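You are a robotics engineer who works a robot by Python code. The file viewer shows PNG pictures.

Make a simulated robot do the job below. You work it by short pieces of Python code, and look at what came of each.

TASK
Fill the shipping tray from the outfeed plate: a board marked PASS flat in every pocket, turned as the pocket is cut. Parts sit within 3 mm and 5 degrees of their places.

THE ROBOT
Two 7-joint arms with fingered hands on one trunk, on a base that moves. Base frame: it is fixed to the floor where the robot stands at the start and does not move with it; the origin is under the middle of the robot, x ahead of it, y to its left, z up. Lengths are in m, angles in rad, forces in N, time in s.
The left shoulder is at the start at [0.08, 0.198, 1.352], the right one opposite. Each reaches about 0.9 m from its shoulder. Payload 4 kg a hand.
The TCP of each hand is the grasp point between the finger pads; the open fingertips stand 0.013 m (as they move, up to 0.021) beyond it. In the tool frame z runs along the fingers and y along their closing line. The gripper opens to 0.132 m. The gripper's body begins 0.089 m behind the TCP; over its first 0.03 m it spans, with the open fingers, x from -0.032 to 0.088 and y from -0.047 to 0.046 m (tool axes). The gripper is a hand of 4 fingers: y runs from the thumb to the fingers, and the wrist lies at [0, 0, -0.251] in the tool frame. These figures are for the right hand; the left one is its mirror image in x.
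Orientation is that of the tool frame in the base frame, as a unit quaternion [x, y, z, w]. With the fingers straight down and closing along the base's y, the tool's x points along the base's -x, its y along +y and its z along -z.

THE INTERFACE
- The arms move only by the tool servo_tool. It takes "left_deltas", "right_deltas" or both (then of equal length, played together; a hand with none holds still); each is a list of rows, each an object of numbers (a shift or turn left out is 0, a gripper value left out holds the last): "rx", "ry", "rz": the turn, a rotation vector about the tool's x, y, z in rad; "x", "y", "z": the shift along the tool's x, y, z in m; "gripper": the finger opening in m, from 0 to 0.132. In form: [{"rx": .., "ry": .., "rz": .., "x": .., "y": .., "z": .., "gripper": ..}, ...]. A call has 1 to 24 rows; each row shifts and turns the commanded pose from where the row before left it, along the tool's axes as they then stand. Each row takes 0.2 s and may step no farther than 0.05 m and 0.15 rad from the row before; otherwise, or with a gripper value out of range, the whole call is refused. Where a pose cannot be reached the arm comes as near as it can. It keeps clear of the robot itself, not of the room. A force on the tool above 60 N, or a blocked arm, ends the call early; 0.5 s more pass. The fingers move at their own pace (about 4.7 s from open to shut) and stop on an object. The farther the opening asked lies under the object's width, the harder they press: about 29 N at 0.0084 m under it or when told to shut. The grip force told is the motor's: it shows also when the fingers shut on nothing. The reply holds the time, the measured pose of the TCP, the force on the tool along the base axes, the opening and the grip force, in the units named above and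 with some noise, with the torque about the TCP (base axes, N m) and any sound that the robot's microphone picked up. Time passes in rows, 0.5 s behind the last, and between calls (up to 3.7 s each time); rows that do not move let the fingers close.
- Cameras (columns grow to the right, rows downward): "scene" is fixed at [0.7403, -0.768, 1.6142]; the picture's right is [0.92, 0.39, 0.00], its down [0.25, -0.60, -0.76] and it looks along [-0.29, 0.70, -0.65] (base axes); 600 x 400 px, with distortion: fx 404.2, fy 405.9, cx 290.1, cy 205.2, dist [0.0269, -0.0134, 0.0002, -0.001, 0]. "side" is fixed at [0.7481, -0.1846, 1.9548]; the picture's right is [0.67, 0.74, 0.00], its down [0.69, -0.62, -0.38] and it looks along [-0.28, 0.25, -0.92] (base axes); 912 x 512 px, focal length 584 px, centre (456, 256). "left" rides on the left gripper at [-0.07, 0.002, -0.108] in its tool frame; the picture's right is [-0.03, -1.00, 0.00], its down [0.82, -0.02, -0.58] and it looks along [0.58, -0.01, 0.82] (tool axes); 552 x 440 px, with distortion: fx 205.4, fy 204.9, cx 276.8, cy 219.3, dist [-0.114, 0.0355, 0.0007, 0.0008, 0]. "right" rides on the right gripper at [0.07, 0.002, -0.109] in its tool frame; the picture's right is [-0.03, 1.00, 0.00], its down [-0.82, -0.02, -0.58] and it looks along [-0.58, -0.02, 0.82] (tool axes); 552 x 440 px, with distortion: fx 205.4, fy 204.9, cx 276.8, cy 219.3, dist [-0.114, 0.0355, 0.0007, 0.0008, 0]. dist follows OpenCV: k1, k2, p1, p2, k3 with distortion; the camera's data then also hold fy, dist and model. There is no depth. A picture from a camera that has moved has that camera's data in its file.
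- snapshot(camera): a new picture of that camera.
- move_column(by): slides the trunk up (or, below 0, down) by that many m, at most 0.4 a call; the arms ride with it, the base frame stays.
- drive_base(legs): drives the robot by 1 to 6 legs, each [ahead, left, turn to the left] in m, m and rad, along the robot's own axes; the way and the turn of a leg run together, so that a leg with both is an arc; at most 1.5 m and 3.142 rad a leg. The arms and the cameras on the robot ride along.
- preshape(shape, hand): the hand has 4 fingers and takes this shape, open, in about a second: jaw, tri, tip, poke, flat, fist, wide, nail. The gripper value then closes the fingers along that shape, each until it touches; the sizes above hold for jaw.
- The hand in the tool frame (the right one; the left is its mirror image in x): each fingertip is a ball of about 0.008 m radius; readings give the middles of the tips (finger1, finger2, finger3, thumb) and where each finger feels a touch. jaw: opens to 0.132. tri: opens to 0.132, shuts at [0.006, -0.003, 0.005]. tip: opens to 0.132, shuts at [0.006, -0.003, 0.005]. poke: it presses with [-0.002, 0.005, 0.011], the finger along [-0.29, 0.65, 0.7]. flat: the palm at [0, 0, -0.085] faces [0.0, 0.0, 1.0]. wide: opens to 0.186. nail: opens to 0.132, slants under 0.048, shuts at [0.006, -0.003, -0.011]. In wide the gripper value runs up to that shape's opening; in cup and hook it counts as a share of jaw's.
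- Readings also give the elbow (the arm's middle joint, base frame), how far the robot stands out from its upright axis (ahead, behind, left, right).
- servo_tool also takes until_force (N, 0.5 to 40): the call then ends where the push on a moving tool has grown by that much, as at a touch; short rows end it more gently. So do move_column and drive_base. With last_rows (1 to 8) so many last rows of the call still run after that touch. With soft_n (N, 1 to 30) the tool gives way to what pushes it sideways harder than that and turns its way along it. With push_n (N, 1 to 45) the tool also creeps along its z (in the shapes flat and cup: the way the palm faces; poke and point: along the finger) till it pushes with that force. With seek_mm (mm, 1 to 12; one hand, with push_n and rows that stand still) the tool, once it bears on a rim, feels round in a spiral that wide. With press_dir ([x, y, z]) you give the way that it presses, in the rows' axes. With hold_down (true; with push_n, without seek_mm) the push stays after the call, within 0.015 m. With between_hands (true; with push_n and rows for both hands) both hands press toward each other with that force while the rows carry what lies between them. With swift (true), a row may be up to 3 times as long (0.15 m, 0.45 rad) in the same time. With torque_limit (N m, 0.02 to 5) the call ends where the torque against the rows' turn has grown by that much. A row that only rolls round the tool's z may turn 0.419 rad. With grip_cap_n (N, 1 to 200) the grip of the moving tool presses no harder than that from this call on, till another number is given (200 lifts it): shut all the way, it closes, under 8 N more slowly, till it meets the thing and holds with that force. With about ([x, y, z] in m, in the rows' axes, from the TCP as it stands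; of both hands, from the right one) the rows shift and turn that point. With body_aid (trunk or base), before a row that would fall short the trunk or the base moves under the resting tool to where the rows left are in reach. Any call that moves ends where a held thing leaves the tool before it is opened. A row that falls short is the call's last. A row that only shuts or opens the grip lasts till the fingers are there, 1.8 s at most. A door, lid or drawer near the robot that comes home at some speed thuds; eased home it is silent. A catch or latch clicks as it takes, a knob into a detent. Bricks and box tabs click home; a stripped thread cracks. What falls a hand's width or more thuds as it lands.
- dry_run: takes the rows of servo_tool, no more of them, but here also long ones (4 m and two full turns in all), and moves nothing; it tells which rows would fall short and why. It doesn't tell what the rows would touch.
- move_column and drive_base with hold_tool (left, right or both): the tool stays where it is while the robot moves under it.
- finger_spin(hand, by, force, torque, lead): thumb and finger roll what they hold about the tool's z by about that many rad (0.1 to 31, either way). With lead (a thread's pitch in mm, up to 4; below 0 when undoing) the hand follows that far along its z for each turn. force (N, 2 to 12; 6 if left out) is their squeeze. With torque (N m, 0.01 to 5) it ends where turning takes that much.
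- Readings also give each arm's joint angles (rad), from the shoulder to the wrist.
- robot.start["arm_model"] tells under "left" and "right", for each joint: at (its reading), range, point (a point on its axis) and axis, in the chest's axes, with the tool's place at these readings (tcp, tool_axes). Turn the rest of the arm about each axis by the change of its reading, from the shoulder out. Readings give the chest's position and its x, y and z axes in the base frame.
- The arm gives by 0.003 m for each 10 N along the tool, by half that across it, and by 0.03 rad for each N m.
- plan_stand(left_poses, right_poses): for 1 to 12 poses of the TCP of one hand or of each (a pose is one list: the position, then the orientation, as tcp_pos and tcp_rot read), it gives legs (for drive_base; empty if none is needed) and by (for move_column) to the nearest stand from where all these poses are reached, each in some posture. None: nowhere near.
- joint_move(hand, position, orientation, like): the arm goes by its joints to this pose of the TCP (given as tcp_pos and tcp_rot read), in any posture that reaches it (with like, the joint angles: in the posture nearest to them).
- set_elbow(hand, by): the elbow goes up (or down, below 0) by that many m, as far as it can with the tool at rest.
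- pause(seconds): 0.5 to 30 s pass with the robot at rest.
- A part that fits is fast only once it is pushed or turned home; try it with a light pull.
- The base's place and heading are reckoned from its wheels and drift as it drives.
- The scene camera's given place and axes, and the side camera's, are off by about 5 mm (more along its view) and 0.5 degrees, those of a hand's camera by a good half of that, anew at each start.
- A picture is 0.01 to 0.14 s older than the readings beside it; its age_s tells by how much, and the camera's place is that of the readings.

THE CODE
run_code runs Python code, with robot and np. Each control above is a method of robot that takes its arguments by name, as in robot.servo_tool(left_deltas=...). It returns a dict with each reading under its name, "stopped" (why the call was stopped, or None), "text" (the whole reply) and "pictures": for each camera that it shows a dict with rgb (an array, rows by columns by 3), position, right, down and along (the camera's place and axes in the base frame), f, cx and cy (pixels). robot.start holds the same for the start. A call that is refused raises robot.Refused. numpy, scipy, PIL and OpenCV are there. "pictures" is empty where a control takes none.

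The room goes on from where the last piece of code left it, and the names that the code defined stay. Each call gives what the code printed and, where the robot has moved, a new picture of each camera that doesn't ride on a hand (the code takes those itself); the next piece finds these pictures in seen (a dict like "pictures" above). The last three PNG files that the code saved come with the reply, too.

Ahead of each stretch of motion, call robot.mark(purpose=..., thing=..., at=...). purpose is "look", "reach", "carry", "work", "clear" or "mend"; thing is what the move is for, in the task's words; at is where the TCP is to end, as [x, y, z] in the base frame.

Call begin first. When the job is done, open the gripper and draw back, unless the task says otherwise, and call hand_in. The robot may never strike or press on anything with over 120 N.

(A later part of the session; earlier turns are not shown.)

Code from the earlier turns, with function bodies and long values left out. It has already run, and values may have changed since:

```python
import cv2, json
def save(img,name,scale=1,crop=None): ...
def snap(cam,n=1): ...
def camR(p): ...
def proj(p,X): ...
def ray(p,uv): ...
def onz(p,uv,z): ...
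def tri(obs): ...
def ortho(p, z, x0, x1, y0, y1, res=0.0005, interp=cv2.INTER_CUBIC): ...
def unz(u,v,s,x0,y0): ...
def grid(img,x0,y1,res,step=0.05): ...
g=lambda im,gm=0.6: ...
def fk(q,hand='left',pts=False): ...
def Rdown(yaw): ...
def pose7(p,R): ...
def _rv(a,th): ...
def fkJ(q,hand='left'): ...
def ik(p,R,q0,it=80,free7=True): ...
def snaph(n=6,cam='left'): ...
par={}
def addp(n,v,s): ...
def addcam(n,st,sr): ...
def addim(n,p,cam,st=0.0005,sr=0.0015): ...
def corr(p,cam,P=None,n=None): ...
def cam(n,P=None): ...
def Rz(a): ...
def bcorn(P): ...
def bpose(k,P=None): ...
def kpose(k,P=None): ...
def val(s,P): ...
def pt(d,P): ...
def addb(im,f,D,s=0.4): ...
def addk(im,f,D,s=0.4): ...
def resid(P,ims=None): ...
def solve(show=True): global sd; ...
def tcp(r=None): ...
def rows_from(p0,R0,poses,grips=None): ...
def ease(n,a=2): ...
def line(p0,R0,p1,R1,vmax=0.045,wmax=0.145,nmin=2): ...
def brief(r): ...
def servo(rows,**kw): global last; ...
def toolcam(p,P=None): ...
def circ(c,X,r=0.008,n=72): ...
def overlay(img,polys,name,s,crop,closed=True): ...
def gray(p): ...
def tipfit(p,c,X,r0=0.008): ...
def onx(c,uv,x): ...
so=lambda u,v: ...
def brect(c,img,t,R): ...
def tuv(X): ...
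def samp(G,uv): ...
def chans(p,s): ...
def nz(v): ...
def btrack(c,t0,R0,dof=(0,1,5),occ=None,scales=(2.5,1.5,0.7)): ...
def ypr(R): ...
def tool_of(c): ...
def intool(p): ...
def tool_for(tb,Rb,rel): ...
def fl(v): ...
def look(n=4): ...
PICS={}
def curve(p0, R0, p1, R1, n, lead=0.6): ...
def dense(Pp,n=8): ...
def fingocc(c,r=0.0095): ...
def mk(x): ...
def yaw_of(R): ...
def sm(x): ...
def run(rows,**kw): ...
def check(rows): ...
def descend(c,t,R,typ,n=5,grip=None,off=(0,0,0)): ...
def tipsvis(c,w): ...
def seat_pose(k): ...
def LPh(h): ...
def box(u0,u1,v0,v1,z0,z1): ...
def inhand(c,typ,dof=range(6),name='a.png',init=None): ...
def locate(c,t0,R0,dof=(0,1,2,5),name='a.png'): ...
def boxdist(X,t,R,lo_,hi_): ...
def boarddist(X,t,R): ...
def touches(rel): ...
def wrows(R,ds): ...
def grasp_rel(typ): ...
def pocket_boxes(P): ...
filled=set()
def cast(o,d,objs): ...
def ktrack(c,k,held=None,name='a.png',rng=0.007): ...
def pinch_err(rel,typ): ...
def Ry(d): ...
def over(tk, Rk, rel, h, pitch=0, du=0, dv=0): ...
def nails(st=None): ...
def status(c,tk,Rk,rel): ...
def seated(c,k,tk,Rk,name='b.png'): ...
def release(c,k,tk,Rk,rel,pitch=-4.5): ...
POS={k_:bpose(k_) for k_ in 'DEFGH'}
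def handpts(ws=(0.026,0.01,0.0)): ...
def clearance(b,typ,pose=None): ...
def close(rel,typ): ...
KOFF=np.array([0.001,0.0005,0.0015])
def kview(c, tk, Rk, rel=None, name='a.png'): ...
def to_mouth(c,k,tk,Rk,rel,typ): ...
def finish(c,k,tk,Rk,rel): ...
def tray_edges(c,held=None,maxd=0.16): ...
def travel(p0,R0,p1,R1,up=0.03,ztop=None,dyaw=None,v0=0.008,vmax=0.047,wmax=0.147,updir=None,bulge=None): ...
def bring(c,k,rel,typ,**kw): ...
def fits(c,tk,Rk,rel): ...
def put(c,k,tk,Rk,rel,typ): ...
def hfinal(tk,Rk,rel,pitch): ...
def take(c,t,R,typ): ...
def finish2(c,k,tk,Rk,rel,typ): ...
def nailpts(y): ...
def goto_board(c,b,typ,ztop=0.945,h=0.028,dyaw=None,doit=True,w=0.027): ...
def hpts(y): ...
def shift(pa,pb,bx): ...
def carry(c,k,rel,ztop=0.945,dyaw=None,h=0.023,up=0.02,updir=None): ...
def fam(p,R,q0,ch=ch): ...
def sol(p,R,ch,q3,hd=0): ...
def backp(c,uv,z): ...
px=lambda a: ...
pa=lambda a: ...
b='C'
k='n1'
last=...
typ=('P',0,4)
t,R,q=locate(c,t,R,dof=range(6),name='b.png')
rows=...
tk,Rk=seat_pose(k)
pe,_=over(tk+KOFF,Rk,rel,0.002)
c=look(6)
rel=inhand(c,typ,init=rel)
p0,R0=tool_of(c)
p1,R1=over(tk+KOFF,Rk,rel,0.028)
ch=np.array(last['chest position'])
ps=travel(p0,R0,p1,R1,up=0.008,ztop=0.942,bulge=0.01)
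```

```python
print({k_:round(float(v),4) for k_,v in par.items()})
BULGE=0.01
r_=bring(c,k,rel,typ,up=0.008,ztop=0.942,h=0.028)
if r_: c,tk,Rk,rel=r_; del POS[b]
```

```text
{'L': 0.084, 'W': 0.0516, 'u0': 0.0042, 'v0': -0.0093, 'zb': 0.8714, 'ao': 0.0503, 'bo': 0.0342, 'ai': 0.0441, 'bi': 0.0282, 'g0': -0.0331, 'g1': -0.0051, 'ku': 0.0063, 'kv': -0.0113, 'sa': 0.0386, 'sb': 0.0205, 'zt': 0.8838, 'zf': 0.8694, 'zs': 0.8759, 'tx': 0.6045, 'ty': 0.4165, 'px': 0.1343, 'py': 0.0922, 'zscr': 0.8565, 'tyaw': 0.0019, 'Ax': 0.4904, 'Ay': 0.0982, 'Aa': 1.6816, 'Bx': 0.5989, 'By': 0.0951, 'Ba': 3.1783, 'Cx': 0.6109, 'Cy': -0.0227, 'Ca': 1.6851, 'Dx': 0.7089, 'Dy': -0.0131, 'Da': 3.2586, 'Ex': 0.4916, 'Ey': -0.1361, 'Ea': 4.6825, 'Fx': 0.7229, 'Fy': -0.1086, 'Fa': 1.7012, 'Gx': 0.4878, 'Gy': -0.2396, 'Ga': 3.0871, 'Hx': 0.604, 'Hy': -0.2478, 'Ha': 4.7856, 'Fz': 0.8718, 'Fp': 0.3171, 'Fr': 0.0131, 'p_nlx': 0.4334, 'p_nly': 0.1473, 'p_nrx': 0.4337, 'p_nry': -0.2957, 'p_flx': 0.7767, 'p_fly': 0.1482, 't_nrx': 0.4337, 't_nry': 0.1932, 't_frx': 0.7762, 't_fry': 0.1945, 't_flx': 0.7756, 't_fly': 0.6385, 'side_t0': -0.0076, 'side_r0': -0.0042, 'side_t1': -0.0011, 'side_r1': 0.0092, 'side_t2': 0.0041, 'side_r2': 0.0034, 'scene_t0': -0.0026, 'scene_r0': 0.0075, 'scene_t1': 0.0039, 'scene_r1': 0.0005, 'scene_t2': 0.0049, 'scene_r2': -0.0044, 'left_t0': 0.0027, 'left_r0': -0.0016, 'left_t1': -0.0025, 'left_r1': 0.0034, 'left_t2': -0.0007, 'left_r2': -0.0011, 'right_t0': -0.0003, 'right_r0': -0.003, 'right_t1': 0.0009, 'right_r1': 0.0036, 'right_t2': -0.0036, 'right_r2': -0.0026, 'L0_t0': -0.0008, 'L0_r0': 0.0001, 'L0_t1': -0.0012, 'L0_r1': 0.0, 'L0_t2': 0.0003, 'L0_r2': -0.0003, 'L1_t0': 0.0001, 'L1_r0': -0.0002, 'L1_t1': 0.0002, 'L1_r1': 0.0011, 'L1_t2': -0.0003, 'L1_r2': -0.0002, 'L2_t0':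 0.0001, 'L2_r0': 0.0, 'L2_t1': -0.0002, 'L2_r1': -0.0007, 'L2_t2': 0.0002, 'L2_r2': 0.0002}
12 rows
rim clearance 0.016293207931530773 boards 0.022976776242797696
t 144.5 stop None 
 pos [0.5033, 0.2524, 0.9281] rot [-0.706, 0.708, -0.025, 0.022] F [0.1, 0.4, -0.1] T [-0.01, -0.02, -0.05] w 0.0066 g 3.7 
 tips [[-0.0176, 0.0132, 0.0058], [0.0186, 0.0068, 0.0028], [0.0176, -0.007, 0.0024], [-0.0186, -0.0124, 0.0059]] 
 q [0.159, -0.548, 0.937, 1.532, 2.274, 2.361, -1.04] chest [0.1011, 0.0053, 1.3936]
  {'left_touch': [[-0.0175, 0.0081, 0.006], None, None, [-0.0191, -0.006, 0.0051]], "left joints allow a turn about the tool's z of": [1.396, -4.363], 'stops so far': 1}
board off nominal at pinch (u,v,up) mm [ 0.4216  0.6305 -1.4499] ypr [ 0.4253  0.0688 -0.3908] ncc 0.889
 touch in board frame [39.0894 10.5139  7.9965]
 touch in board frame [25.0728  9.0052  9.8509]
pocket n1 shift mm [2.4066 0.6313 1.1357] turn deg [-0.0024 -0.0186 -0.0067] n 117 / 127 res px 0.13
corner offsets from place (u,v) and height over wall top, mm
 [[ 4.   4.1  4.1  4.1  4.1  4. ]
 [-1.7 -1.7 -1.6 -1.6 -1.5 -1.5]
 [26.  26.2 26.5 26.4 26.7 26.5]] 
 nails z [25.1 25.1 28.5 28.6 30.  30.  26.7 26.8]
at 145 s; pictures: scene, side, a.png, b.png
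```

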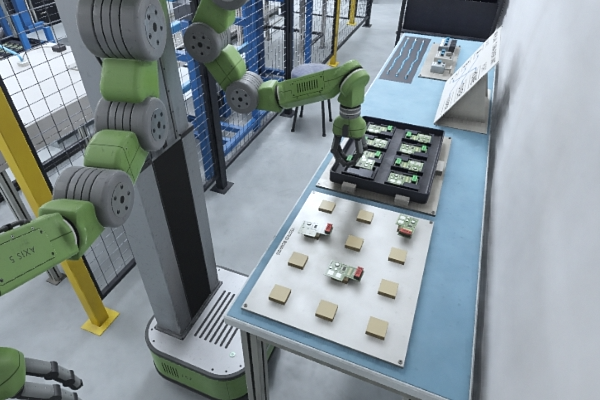

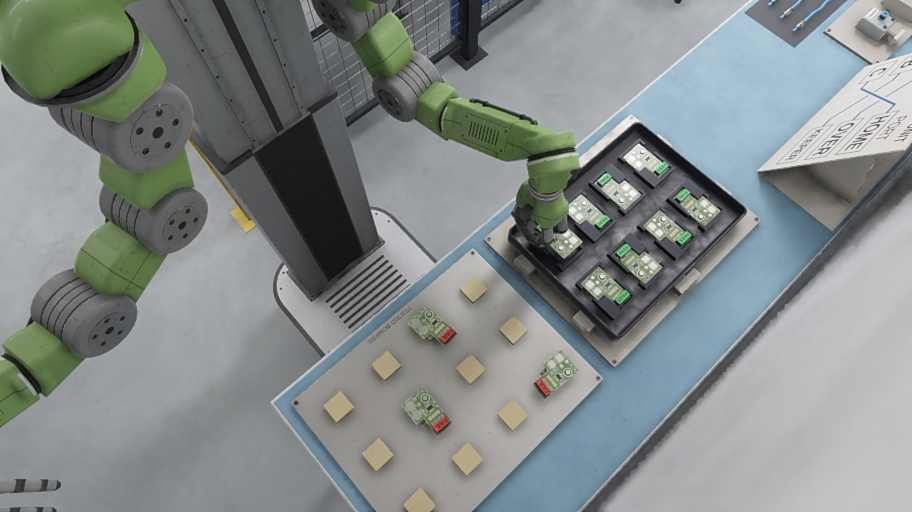

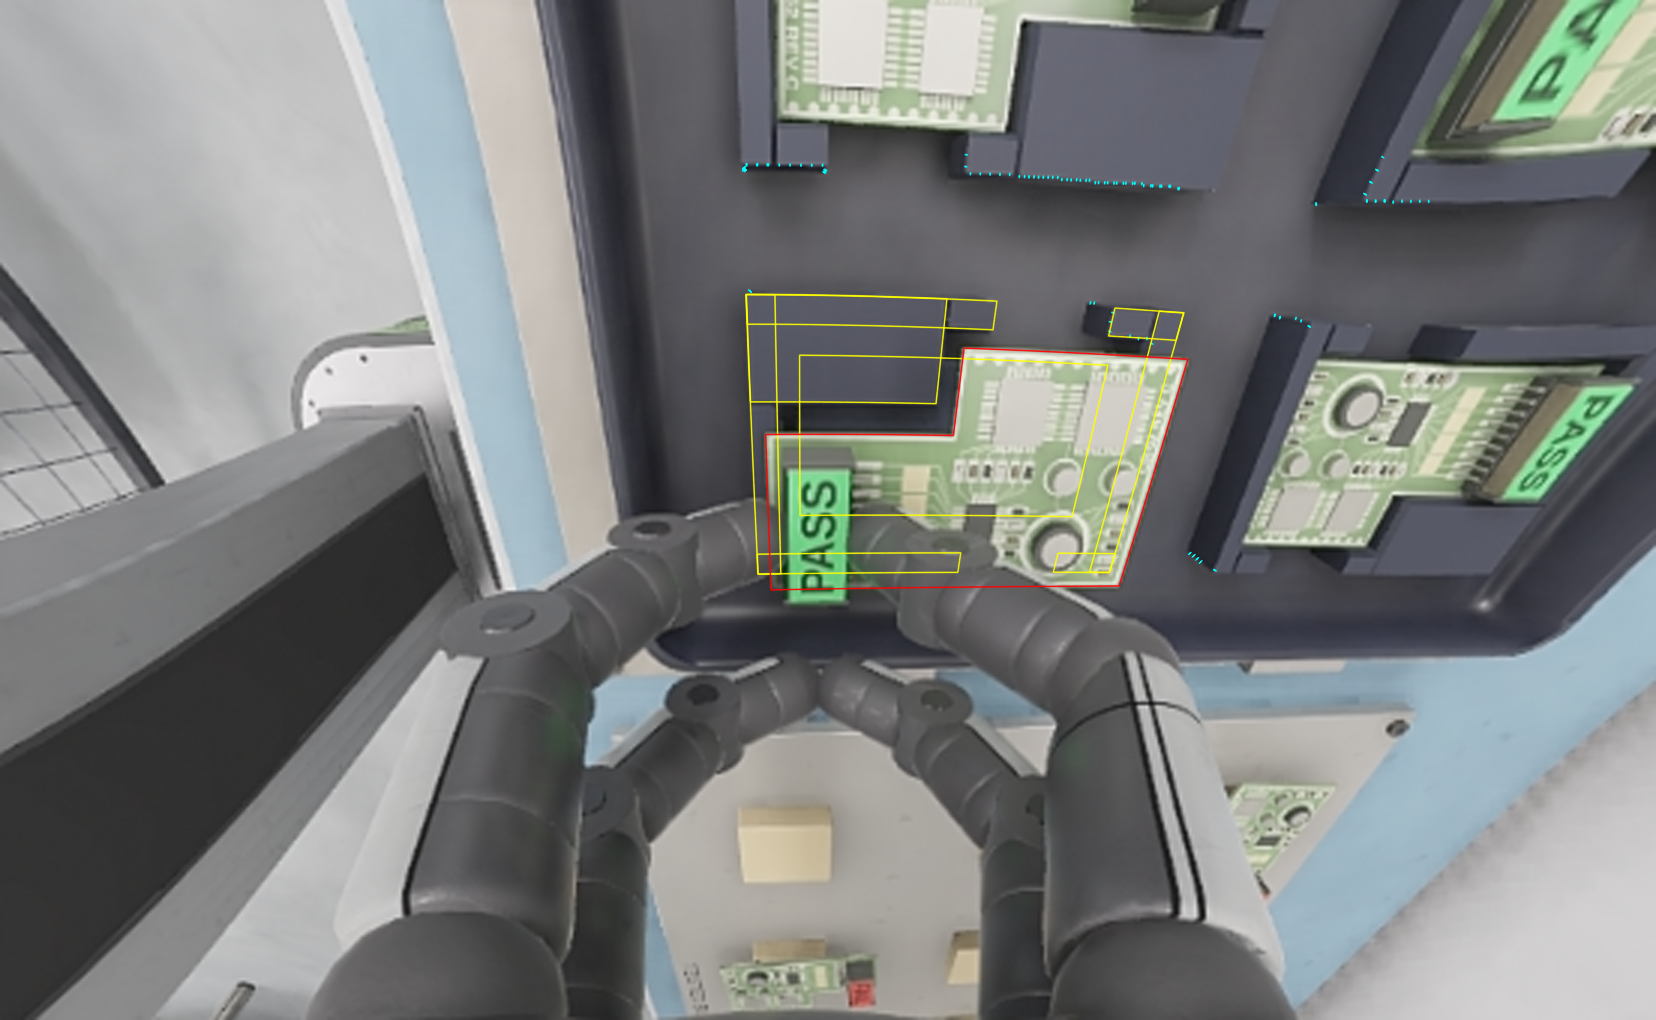

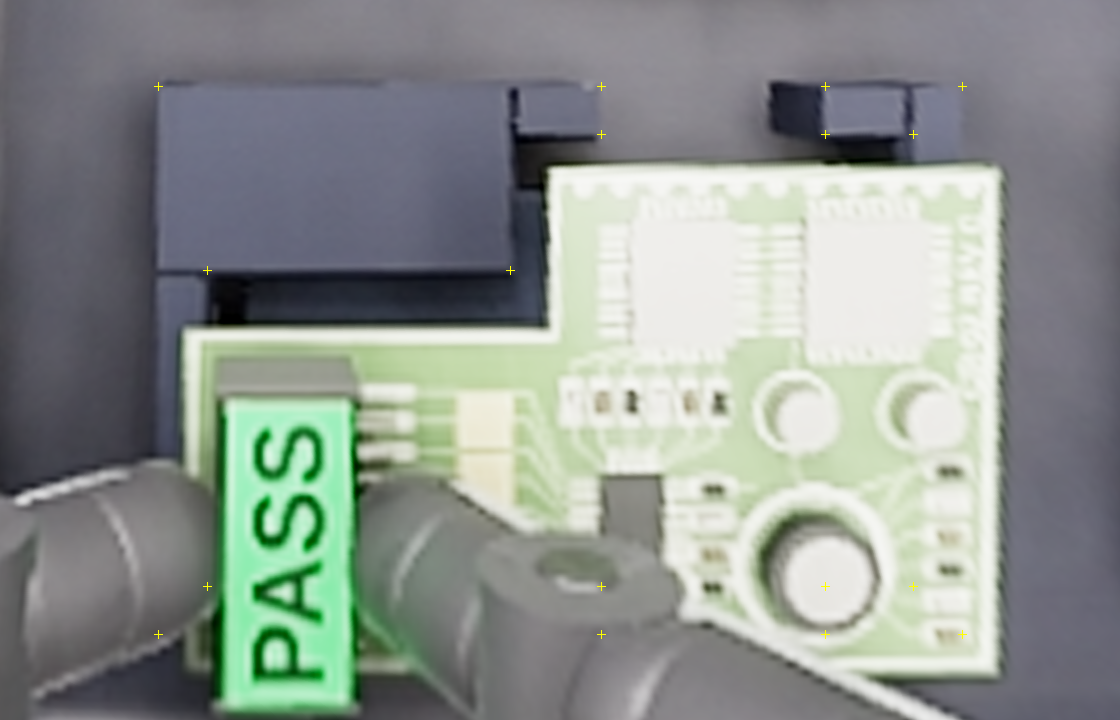

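```python
names=[n for n,p in PICS.items() if n.startswith('L')]
info=[(n,tool_of(corr(PICS[n],'left'))) for n in names]
print([(n,np.round(p,2).tolist(),int(np.degrees(yaw_of(R_)))) for n,(p,R_) in info if 0.05<p[1]<0.37])
def ov(cc,z):
    im=g(ortho(cc,z,0.44,0.62,0.19,0.26,res=0.00015),0.5).copy()
    im=np.clip(im,0,255).astype(np.uint8)
    for y in (0.20,0.21,0.22,0.23,0.24):
        r_=int((0.26-y)/0.00015); cv2.line(im,(0,r_),(40,r_),(255,255,0),1); cv2.putText(im,str(y),(42,r_+4),0,0.45,(255,255,0))
        for x in range(200,1200,200): cv2.line(im,(x,r_),(x+12,r_),(255,255,0),1)
    return im
stop=[n for n,(p,R_) in info if abs(p[1]-0.268)<0.003 and p[2]>0.94][-1]
save(np.vstack([ov(c,0.896),ov(corr(PICS[stop],'left'),0.896),ov(cam('S0'),0.896)]),'a.png')
```

```text
[('L6', [0.5, 0.06, 0.91], 96), ('L7', [0.5, 0.06, 0.88], 96), ('L8', [0.5, 0.06, 0.88], 96), ('L9', [0.5, 0.06, 0.88], 96), ('L10', [0.5, 0.06, 0.88], 96), ('L11', [0.5, 0.06, 0.89], 96), ('L12', [0.57, 0.07, 0.91], 92), ('L13', [0.57, 0.07, 0.89], 91), ('L14', [0.57, 0.07, 0.89], 92), ('L15', [0.57, 0.07, 0.89], 91), ('L16', [0.57, 0.07, 0.89], 92), ('L17', [0.57, 0.07, 0.89], 91), ('L18', [0.57, 0.07, 0.89], 91), ('L19', [0.64, 0.35, 0.92], 89), ('L20', [0.64, 0.35, 0.92], 89), ('L21', [0.64, 0.35, 0.91], 89), ('L22', [0.64, 0.35, 0.9], 89), ('L23', [0.64, 0.35, 0.9], 89), ('L40', [0.7, 0.27, 0.91], 89), ('L41', [0.71, 0.27, 0.9], 89), ('L42', [0.71, 0.26, 0.9], 89), ('L50', [0.61, 0.07, 0.9], -157), ('L51', [0.49, 0.13, 0.91], -172), ('L52', [0.49, 0.13, 0.89], -172), ('L53', [0.49, 0.13, 0.88], -172), ('L54', [0.49, 0.13, 0.92], -172), ('L55', [0.57, 0.36, 0.93], 90), ('L56', [0.57, 0.36, 0.9], 90), ('L57', [0.57, 0.36, 0.9], 89), ('L58', [0.57, 0.27, 0.95], 69), ('L59', [0.57, 0.27, 0.95],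 69), ('L70', [0.56, 0.05, 0.92], 21), ('L75', [0.5, 0.25, 0.93], 89)]
at 145 s; pictures: a.png
```

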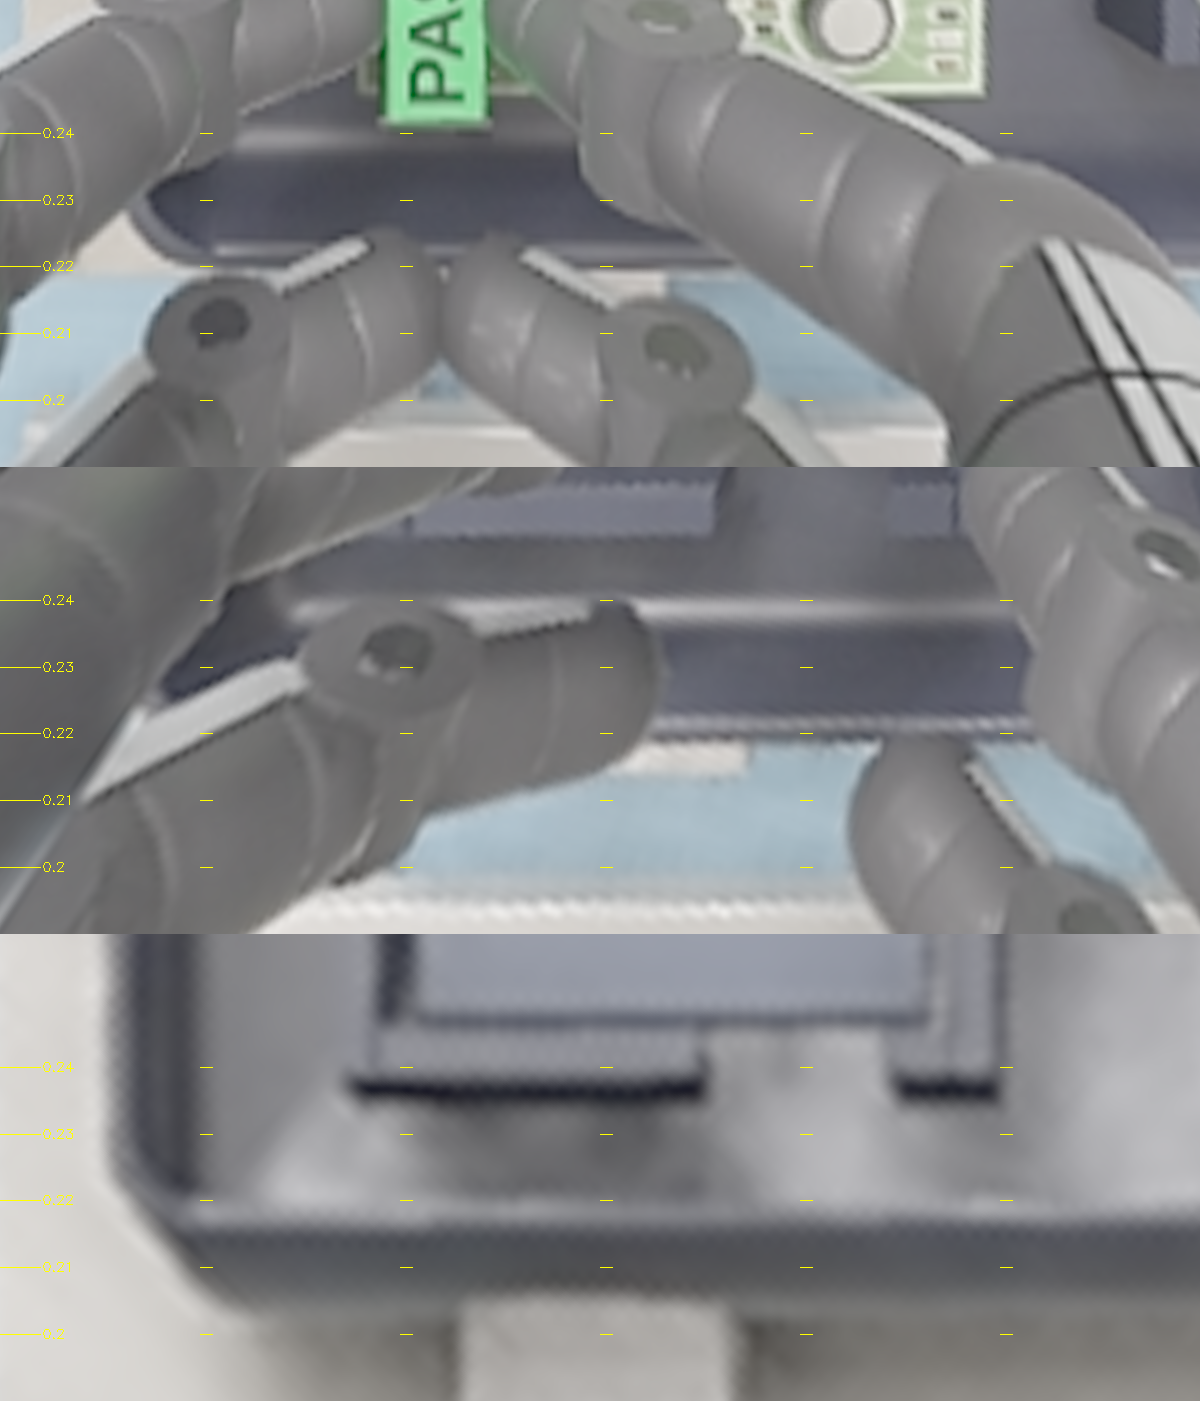

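```python
PITCH=-2; print(hfinal(tk,Rk,rel,PITCH))
c,tk,Rk,rel=put(c,k,tk,Rk,rel,typ)
```

```text
0.0018711639295764168
t 145.8 stop None 
 pos [0.5072, 0.249, 0.9071] rot [-0.706, 0.708, -0.017, 0.01] F [0.2, 0.1, -0.9] T [-0.01, -0.01, 0.01] w 0.0066 g 3.7 
 tips [[-0.0176, 0.0132, 0.0058], [0.0186, 0.0068, 0.0028], [0.0176, -0.007, 0.0024], [-0.0186, -0.0124, 0.0059]] 
 q [0.15, -0.492, 0.876, 1.485, 2.311, 2.311, -0.997] chest [0.1011, 0.0052, 1.3936]
  {'left_touch': [[-0.018, 0.0081, 0.006], None, None, [-0.0194, -0.0067, 0.0048]], "left joints allow a turn about the tool's z of": [2.094, -4.189], 'stops so far': 1}
board off nominal at pinch (u,v,up) mm [ 0.4128  0.6679 -1.5537] ypr [ 0.3839  0.077  -0.3563] ncc 0.881
pocket n1 shift mm [1.3772 0.4119 1.8841] turn deg [ 0.0211 -0.0229 -0.0772] n 124 / 135 res px 0.15
corner offsets from place (u,v) and height over wall top, mm
 [[-0.3 -0.2 -0.3 -0.3 -0.3 -0.3]
 [ 1.5  1.5  1.5  1.5  1.5  1.5]
 [ 2.3  2.2  3.6  3.6  4.8  4.9]] 
 nails z [3.4 3.5 7.  7.1 8.1 8.2 4.4 4.5]
t 147.5 stop None 
 pos [0.5077, 0.2514, 0.9035] rot [-0.705, 0.709, -0.013, 0.013] F [-0.1, 0.8, -0.1] T [-0.03, 0.02, -0.01] w 0.0259 g 0.1 
 tips [[-0.0181, 0.0235, 0.0049], [0.0181, 0.0201, 0.005], [0.0182, -0.0197, 0.0043], [-0.0185, -0.0214, 0.0053]] 
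 q [0.147, -0.489, 0.867, 1.48, 2.307, 2.299, -0.99] chest [0.1013, 0.0053, 1.3936]
  {"left joints allow a turn about the tool's z of": [2.094, -4.189], 'stops so far': 1}
pocket n1 shift mm [1.3557 0.8006 1.2757] turn deg [ 0.0179 -0.0313 -0.0229] n 113 / 118 res px 0.15
seated n1 off (u,v,up) mm [-0.4038 -0.0635 -1.4653] ypr [-0.0711 -0.2285 -0.035 ] ncc 0.86
at 147 s; pictures: scene, side, a.png, b.png
```

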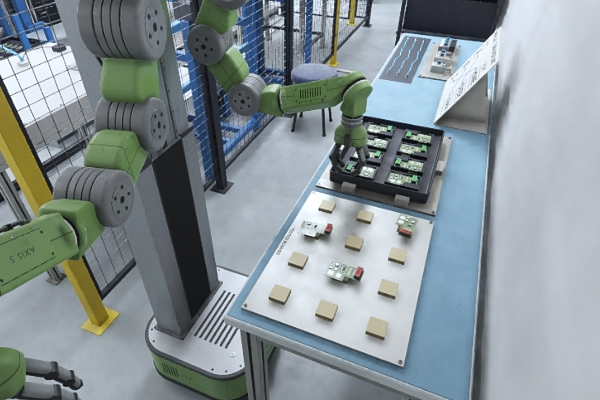

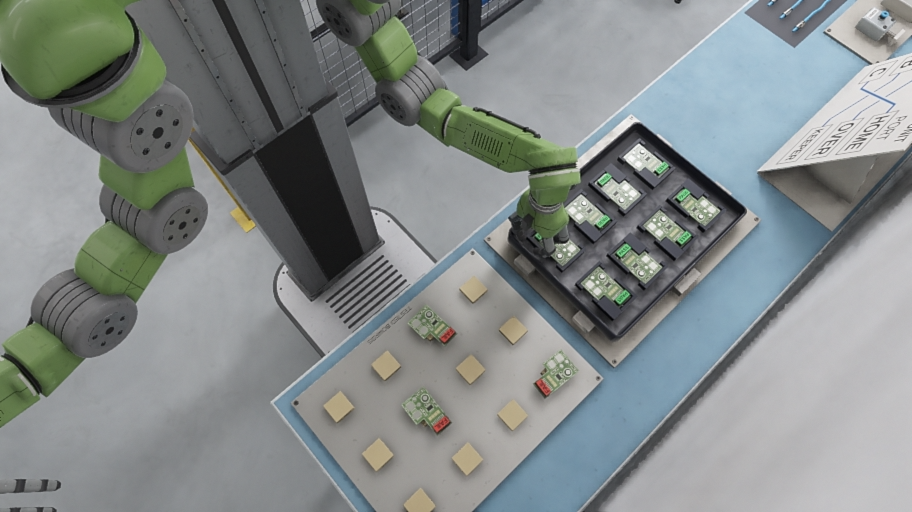

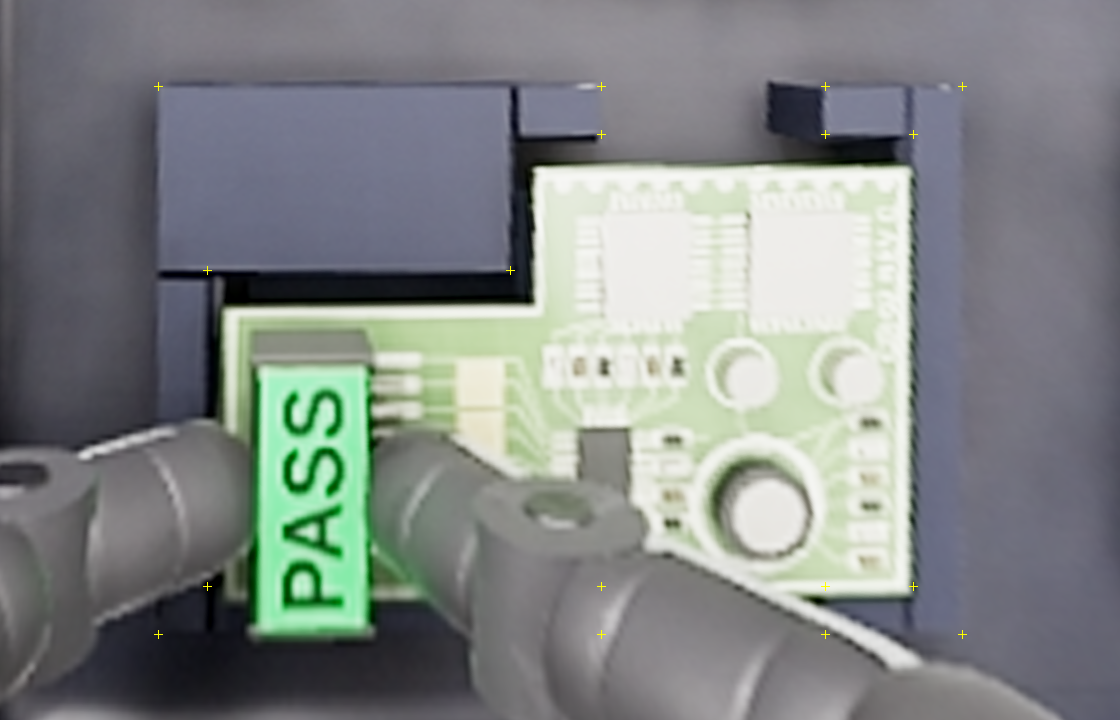

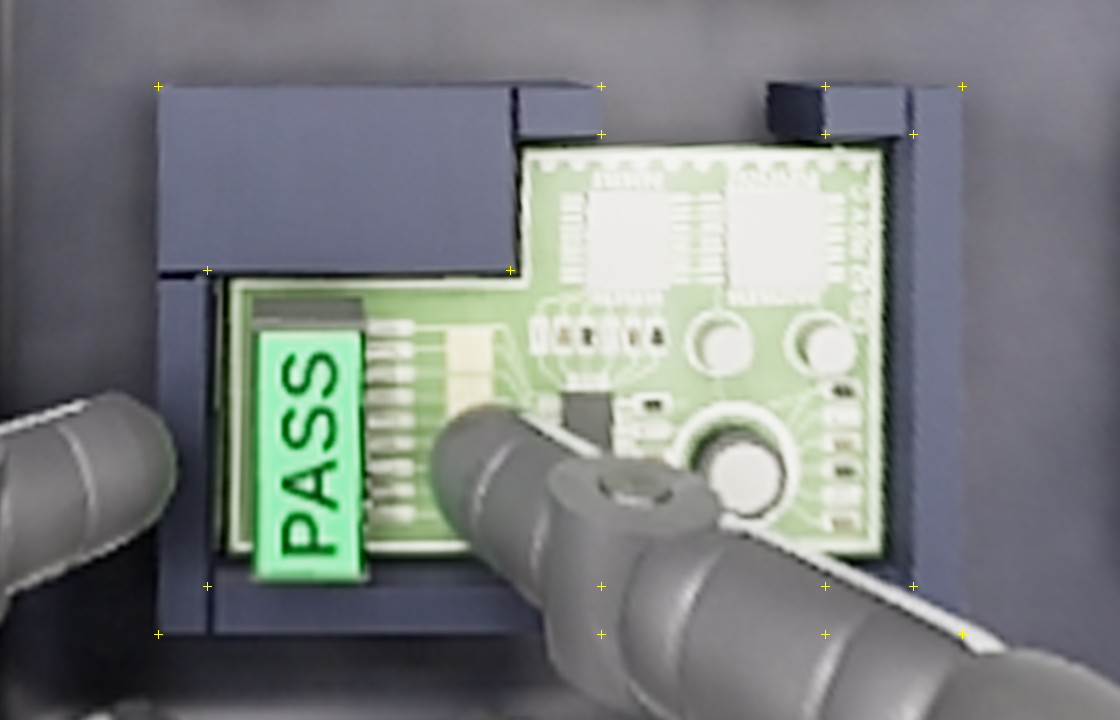

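```python
p0,R0=tool_of(c); p1=np.array([0.495,0.11,1.02]); R1=Rdown(yaw_of(R0))
W=[[0,0,0.007],[0,0,0.013],[0,-0.002,0.02],[-0.001,-0.012,0.025],[-0.002,-0.024,0.021],[-0.003,-0.03,0.015],[-0.003,-0.03,0.009],[-0.002,-0.024,0.005],[-0.001,-0.014,0.002],[0,-0.005,0]]
rows=wrows(R0,W); rows[3]['gripper']=0.07
if check(rows):
    robot.mark(purpose='clear',thing='the filled shipping tray',at=fl(p0+np.sum(W,0))); servo(rows)
sd=corr(snap('side',8),'side'); sc=corr(snap('scene',8),'scene')
save(g(ortho(sd,0.881,0.44,0.78,0.20,0.63,res=0.00035),0.7),'a.png')
save(np.hstack([ortho(cam('S0'),0.871,0.42,0.79,-0.31,0.65,res=0.0008),ortho(sd,0.871,0.42,0.79,-0.31,0.65,res=0.0008)]),'b.png')
for k_ in sorted(filled):
    tk,Rk=seat_pose(k_); tk=tk+[0,0,0.0025]; t,R,q=btrack(sd,tk,Rk,dof=(0,1,5),scales=(1.5,0.7)); print(k_,(Rk.T@(t-tk)*1000).round(1),np.round(ypr(Rk.T@R)[0],2),round(q,2))
for x_ in ('X1','X2','X3'):
    a=btrack(cam('S0'),*POS[x_],dof=(0,1,5)); b_=btrack(sd,*POS[x_],dof=(0,1,5)); print(x_,((b_[0]-a[0])*1000).round(2),np.round(ypr(a[1].T@b_[1])[0],2))
```

```text
t 149.8 stop None 
 pos [0.4946, 0.1108, 1.0217] rot [-0.706, 0.708, -0.012, 0.014] F [0.4, -0.6, -0.7] T [0.0, 0.0, 0.0] w 0.0695 g 0.0 
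 tips [[-0.0177, 0.0416, 0.0048], [0.018, 0.0414, 0.0042], [0.018, -0.0423, 0.0054], [-0.0187, -0.0429, 0.0064]] 
 q [-0.297, -0.642, 1.339, 1.388, 1.866, 2.827, -0.977] chest [0.1013, 0.0048, 1.3936]
  {"left joints allow a turn about the tool's z of": [2.269, -4.014], 'stops so far': 1}
f1 [-1.8  0.2  0. ] -0.38 0.61
f2 [ 0.5 -0.1  0. ] 0.29 0.62
f3 [-1.5  1.1  0. ] -0.74 0.58
f4 [ 0.1 -0.1  0. ] 0.38 0.56
n1 [ 0.1 -0.2  0. ] 0.6 0.61
n2 [-1.   0.2  0. ] -1.46 0.44
n3 [ 0.  -0.2  0. ] 0.31 0.45
n4 [-1.2 -0.4  0. ] -0.3 0.35
X1 [ 0.03 -0.01  0.  ] 0.02
X2 [-0.04 -0.07  0.  ] -0.25
X3 [ 0.02 -0.01  0.  ] 0.08
at 150 s; pictures: scene, side, a.png, b.png
```

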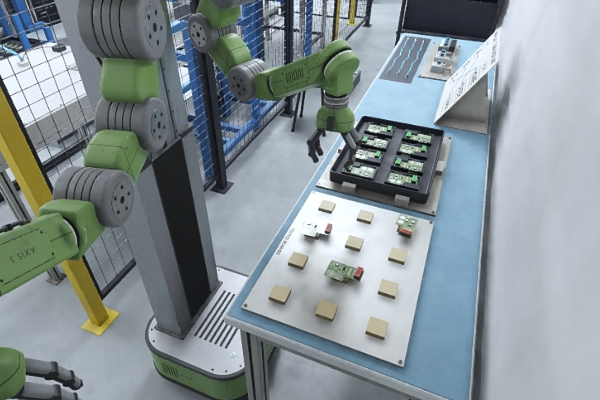

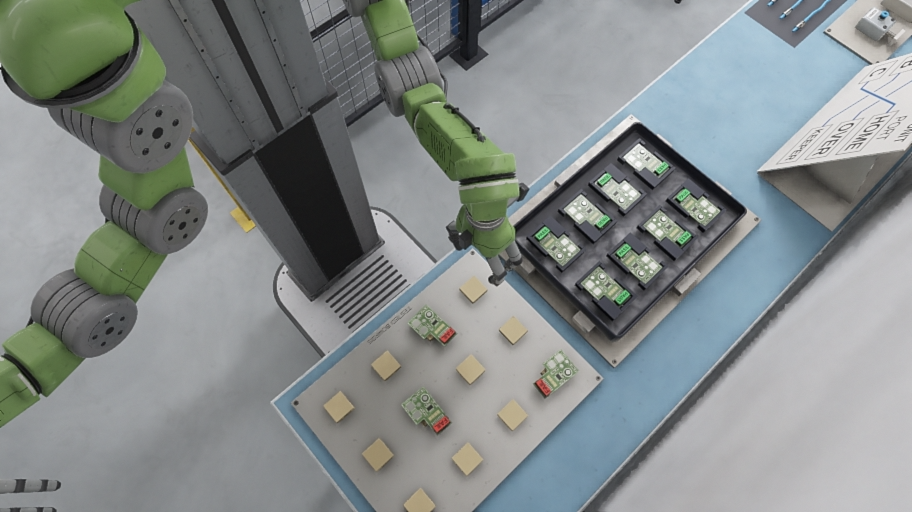

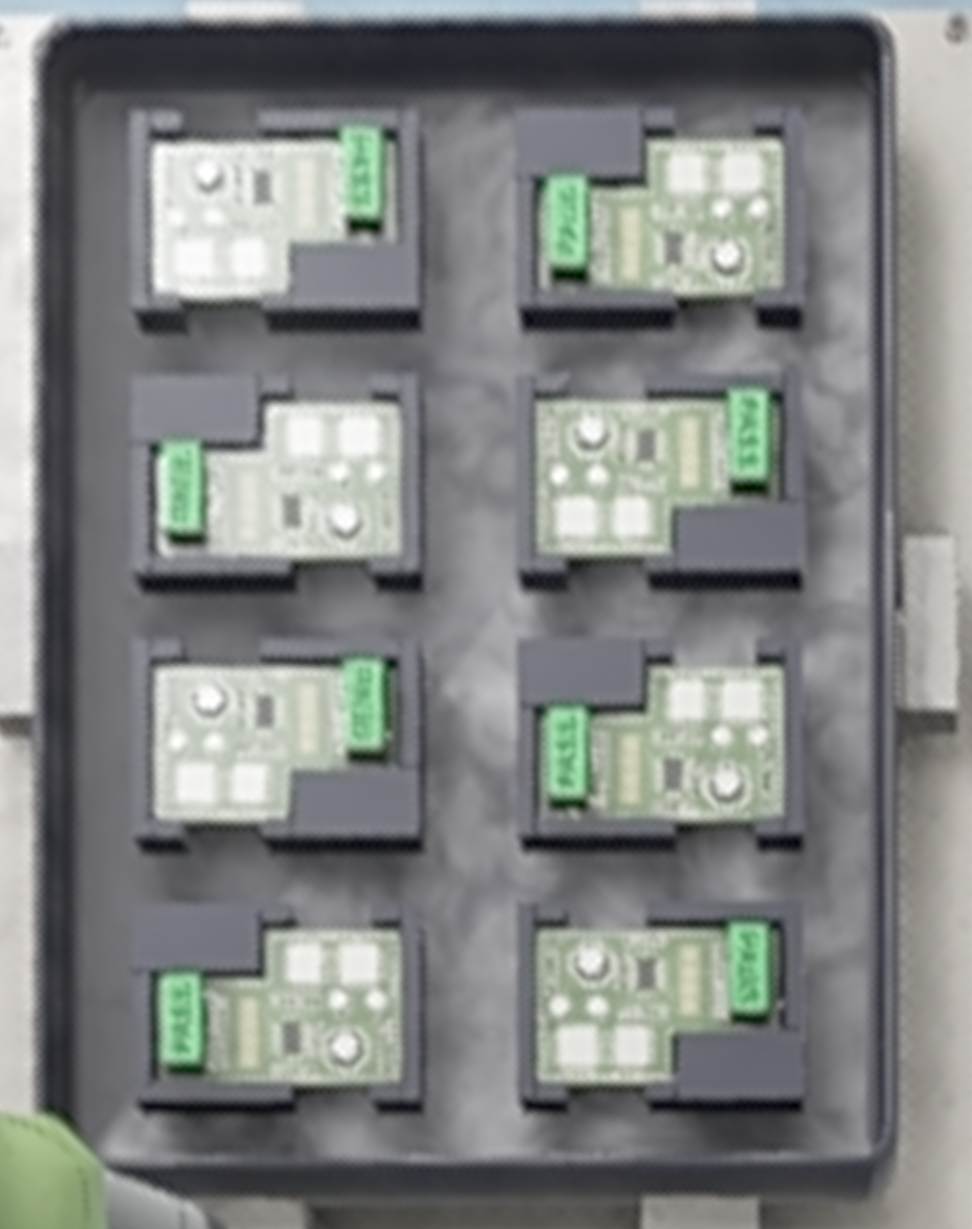

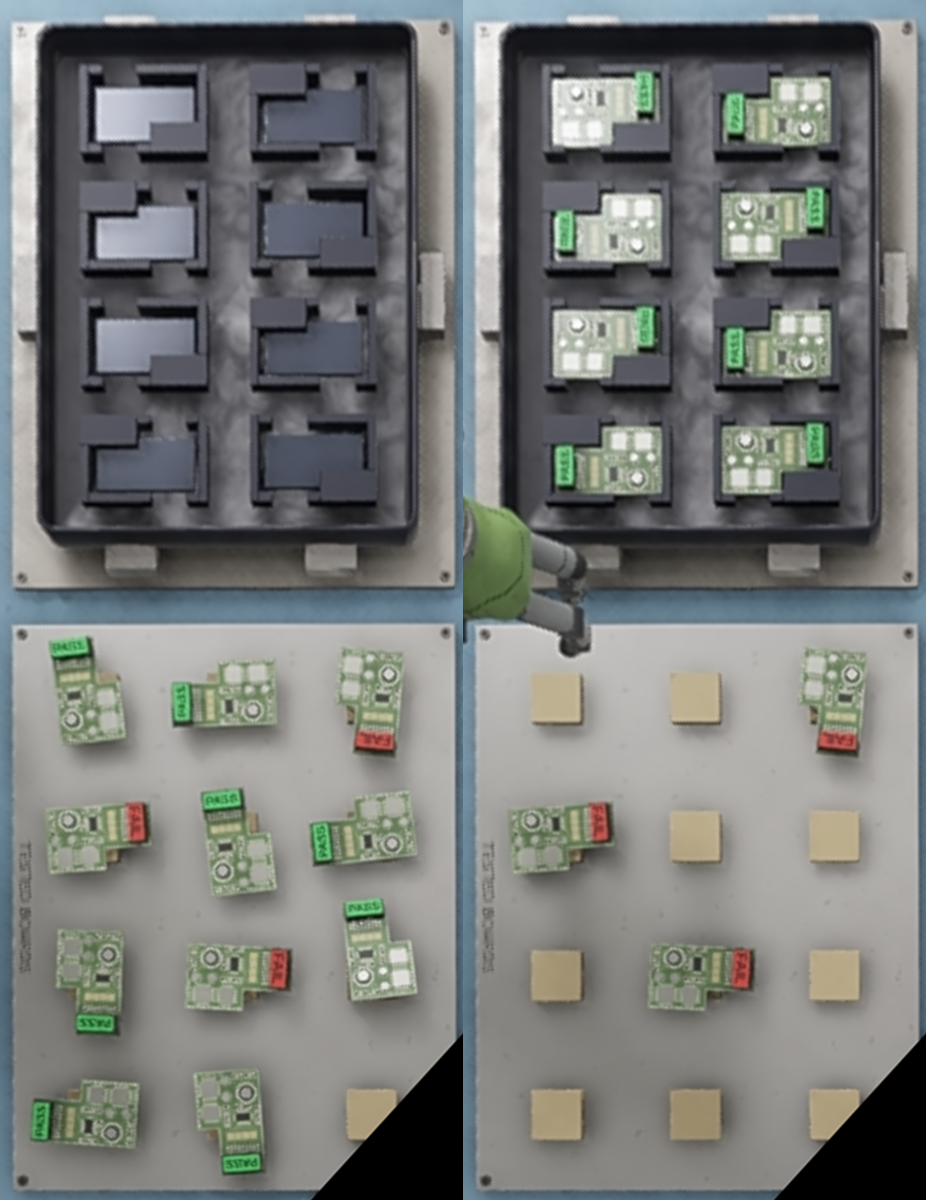

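Request:
hand_in()

```text
Handed in.
```

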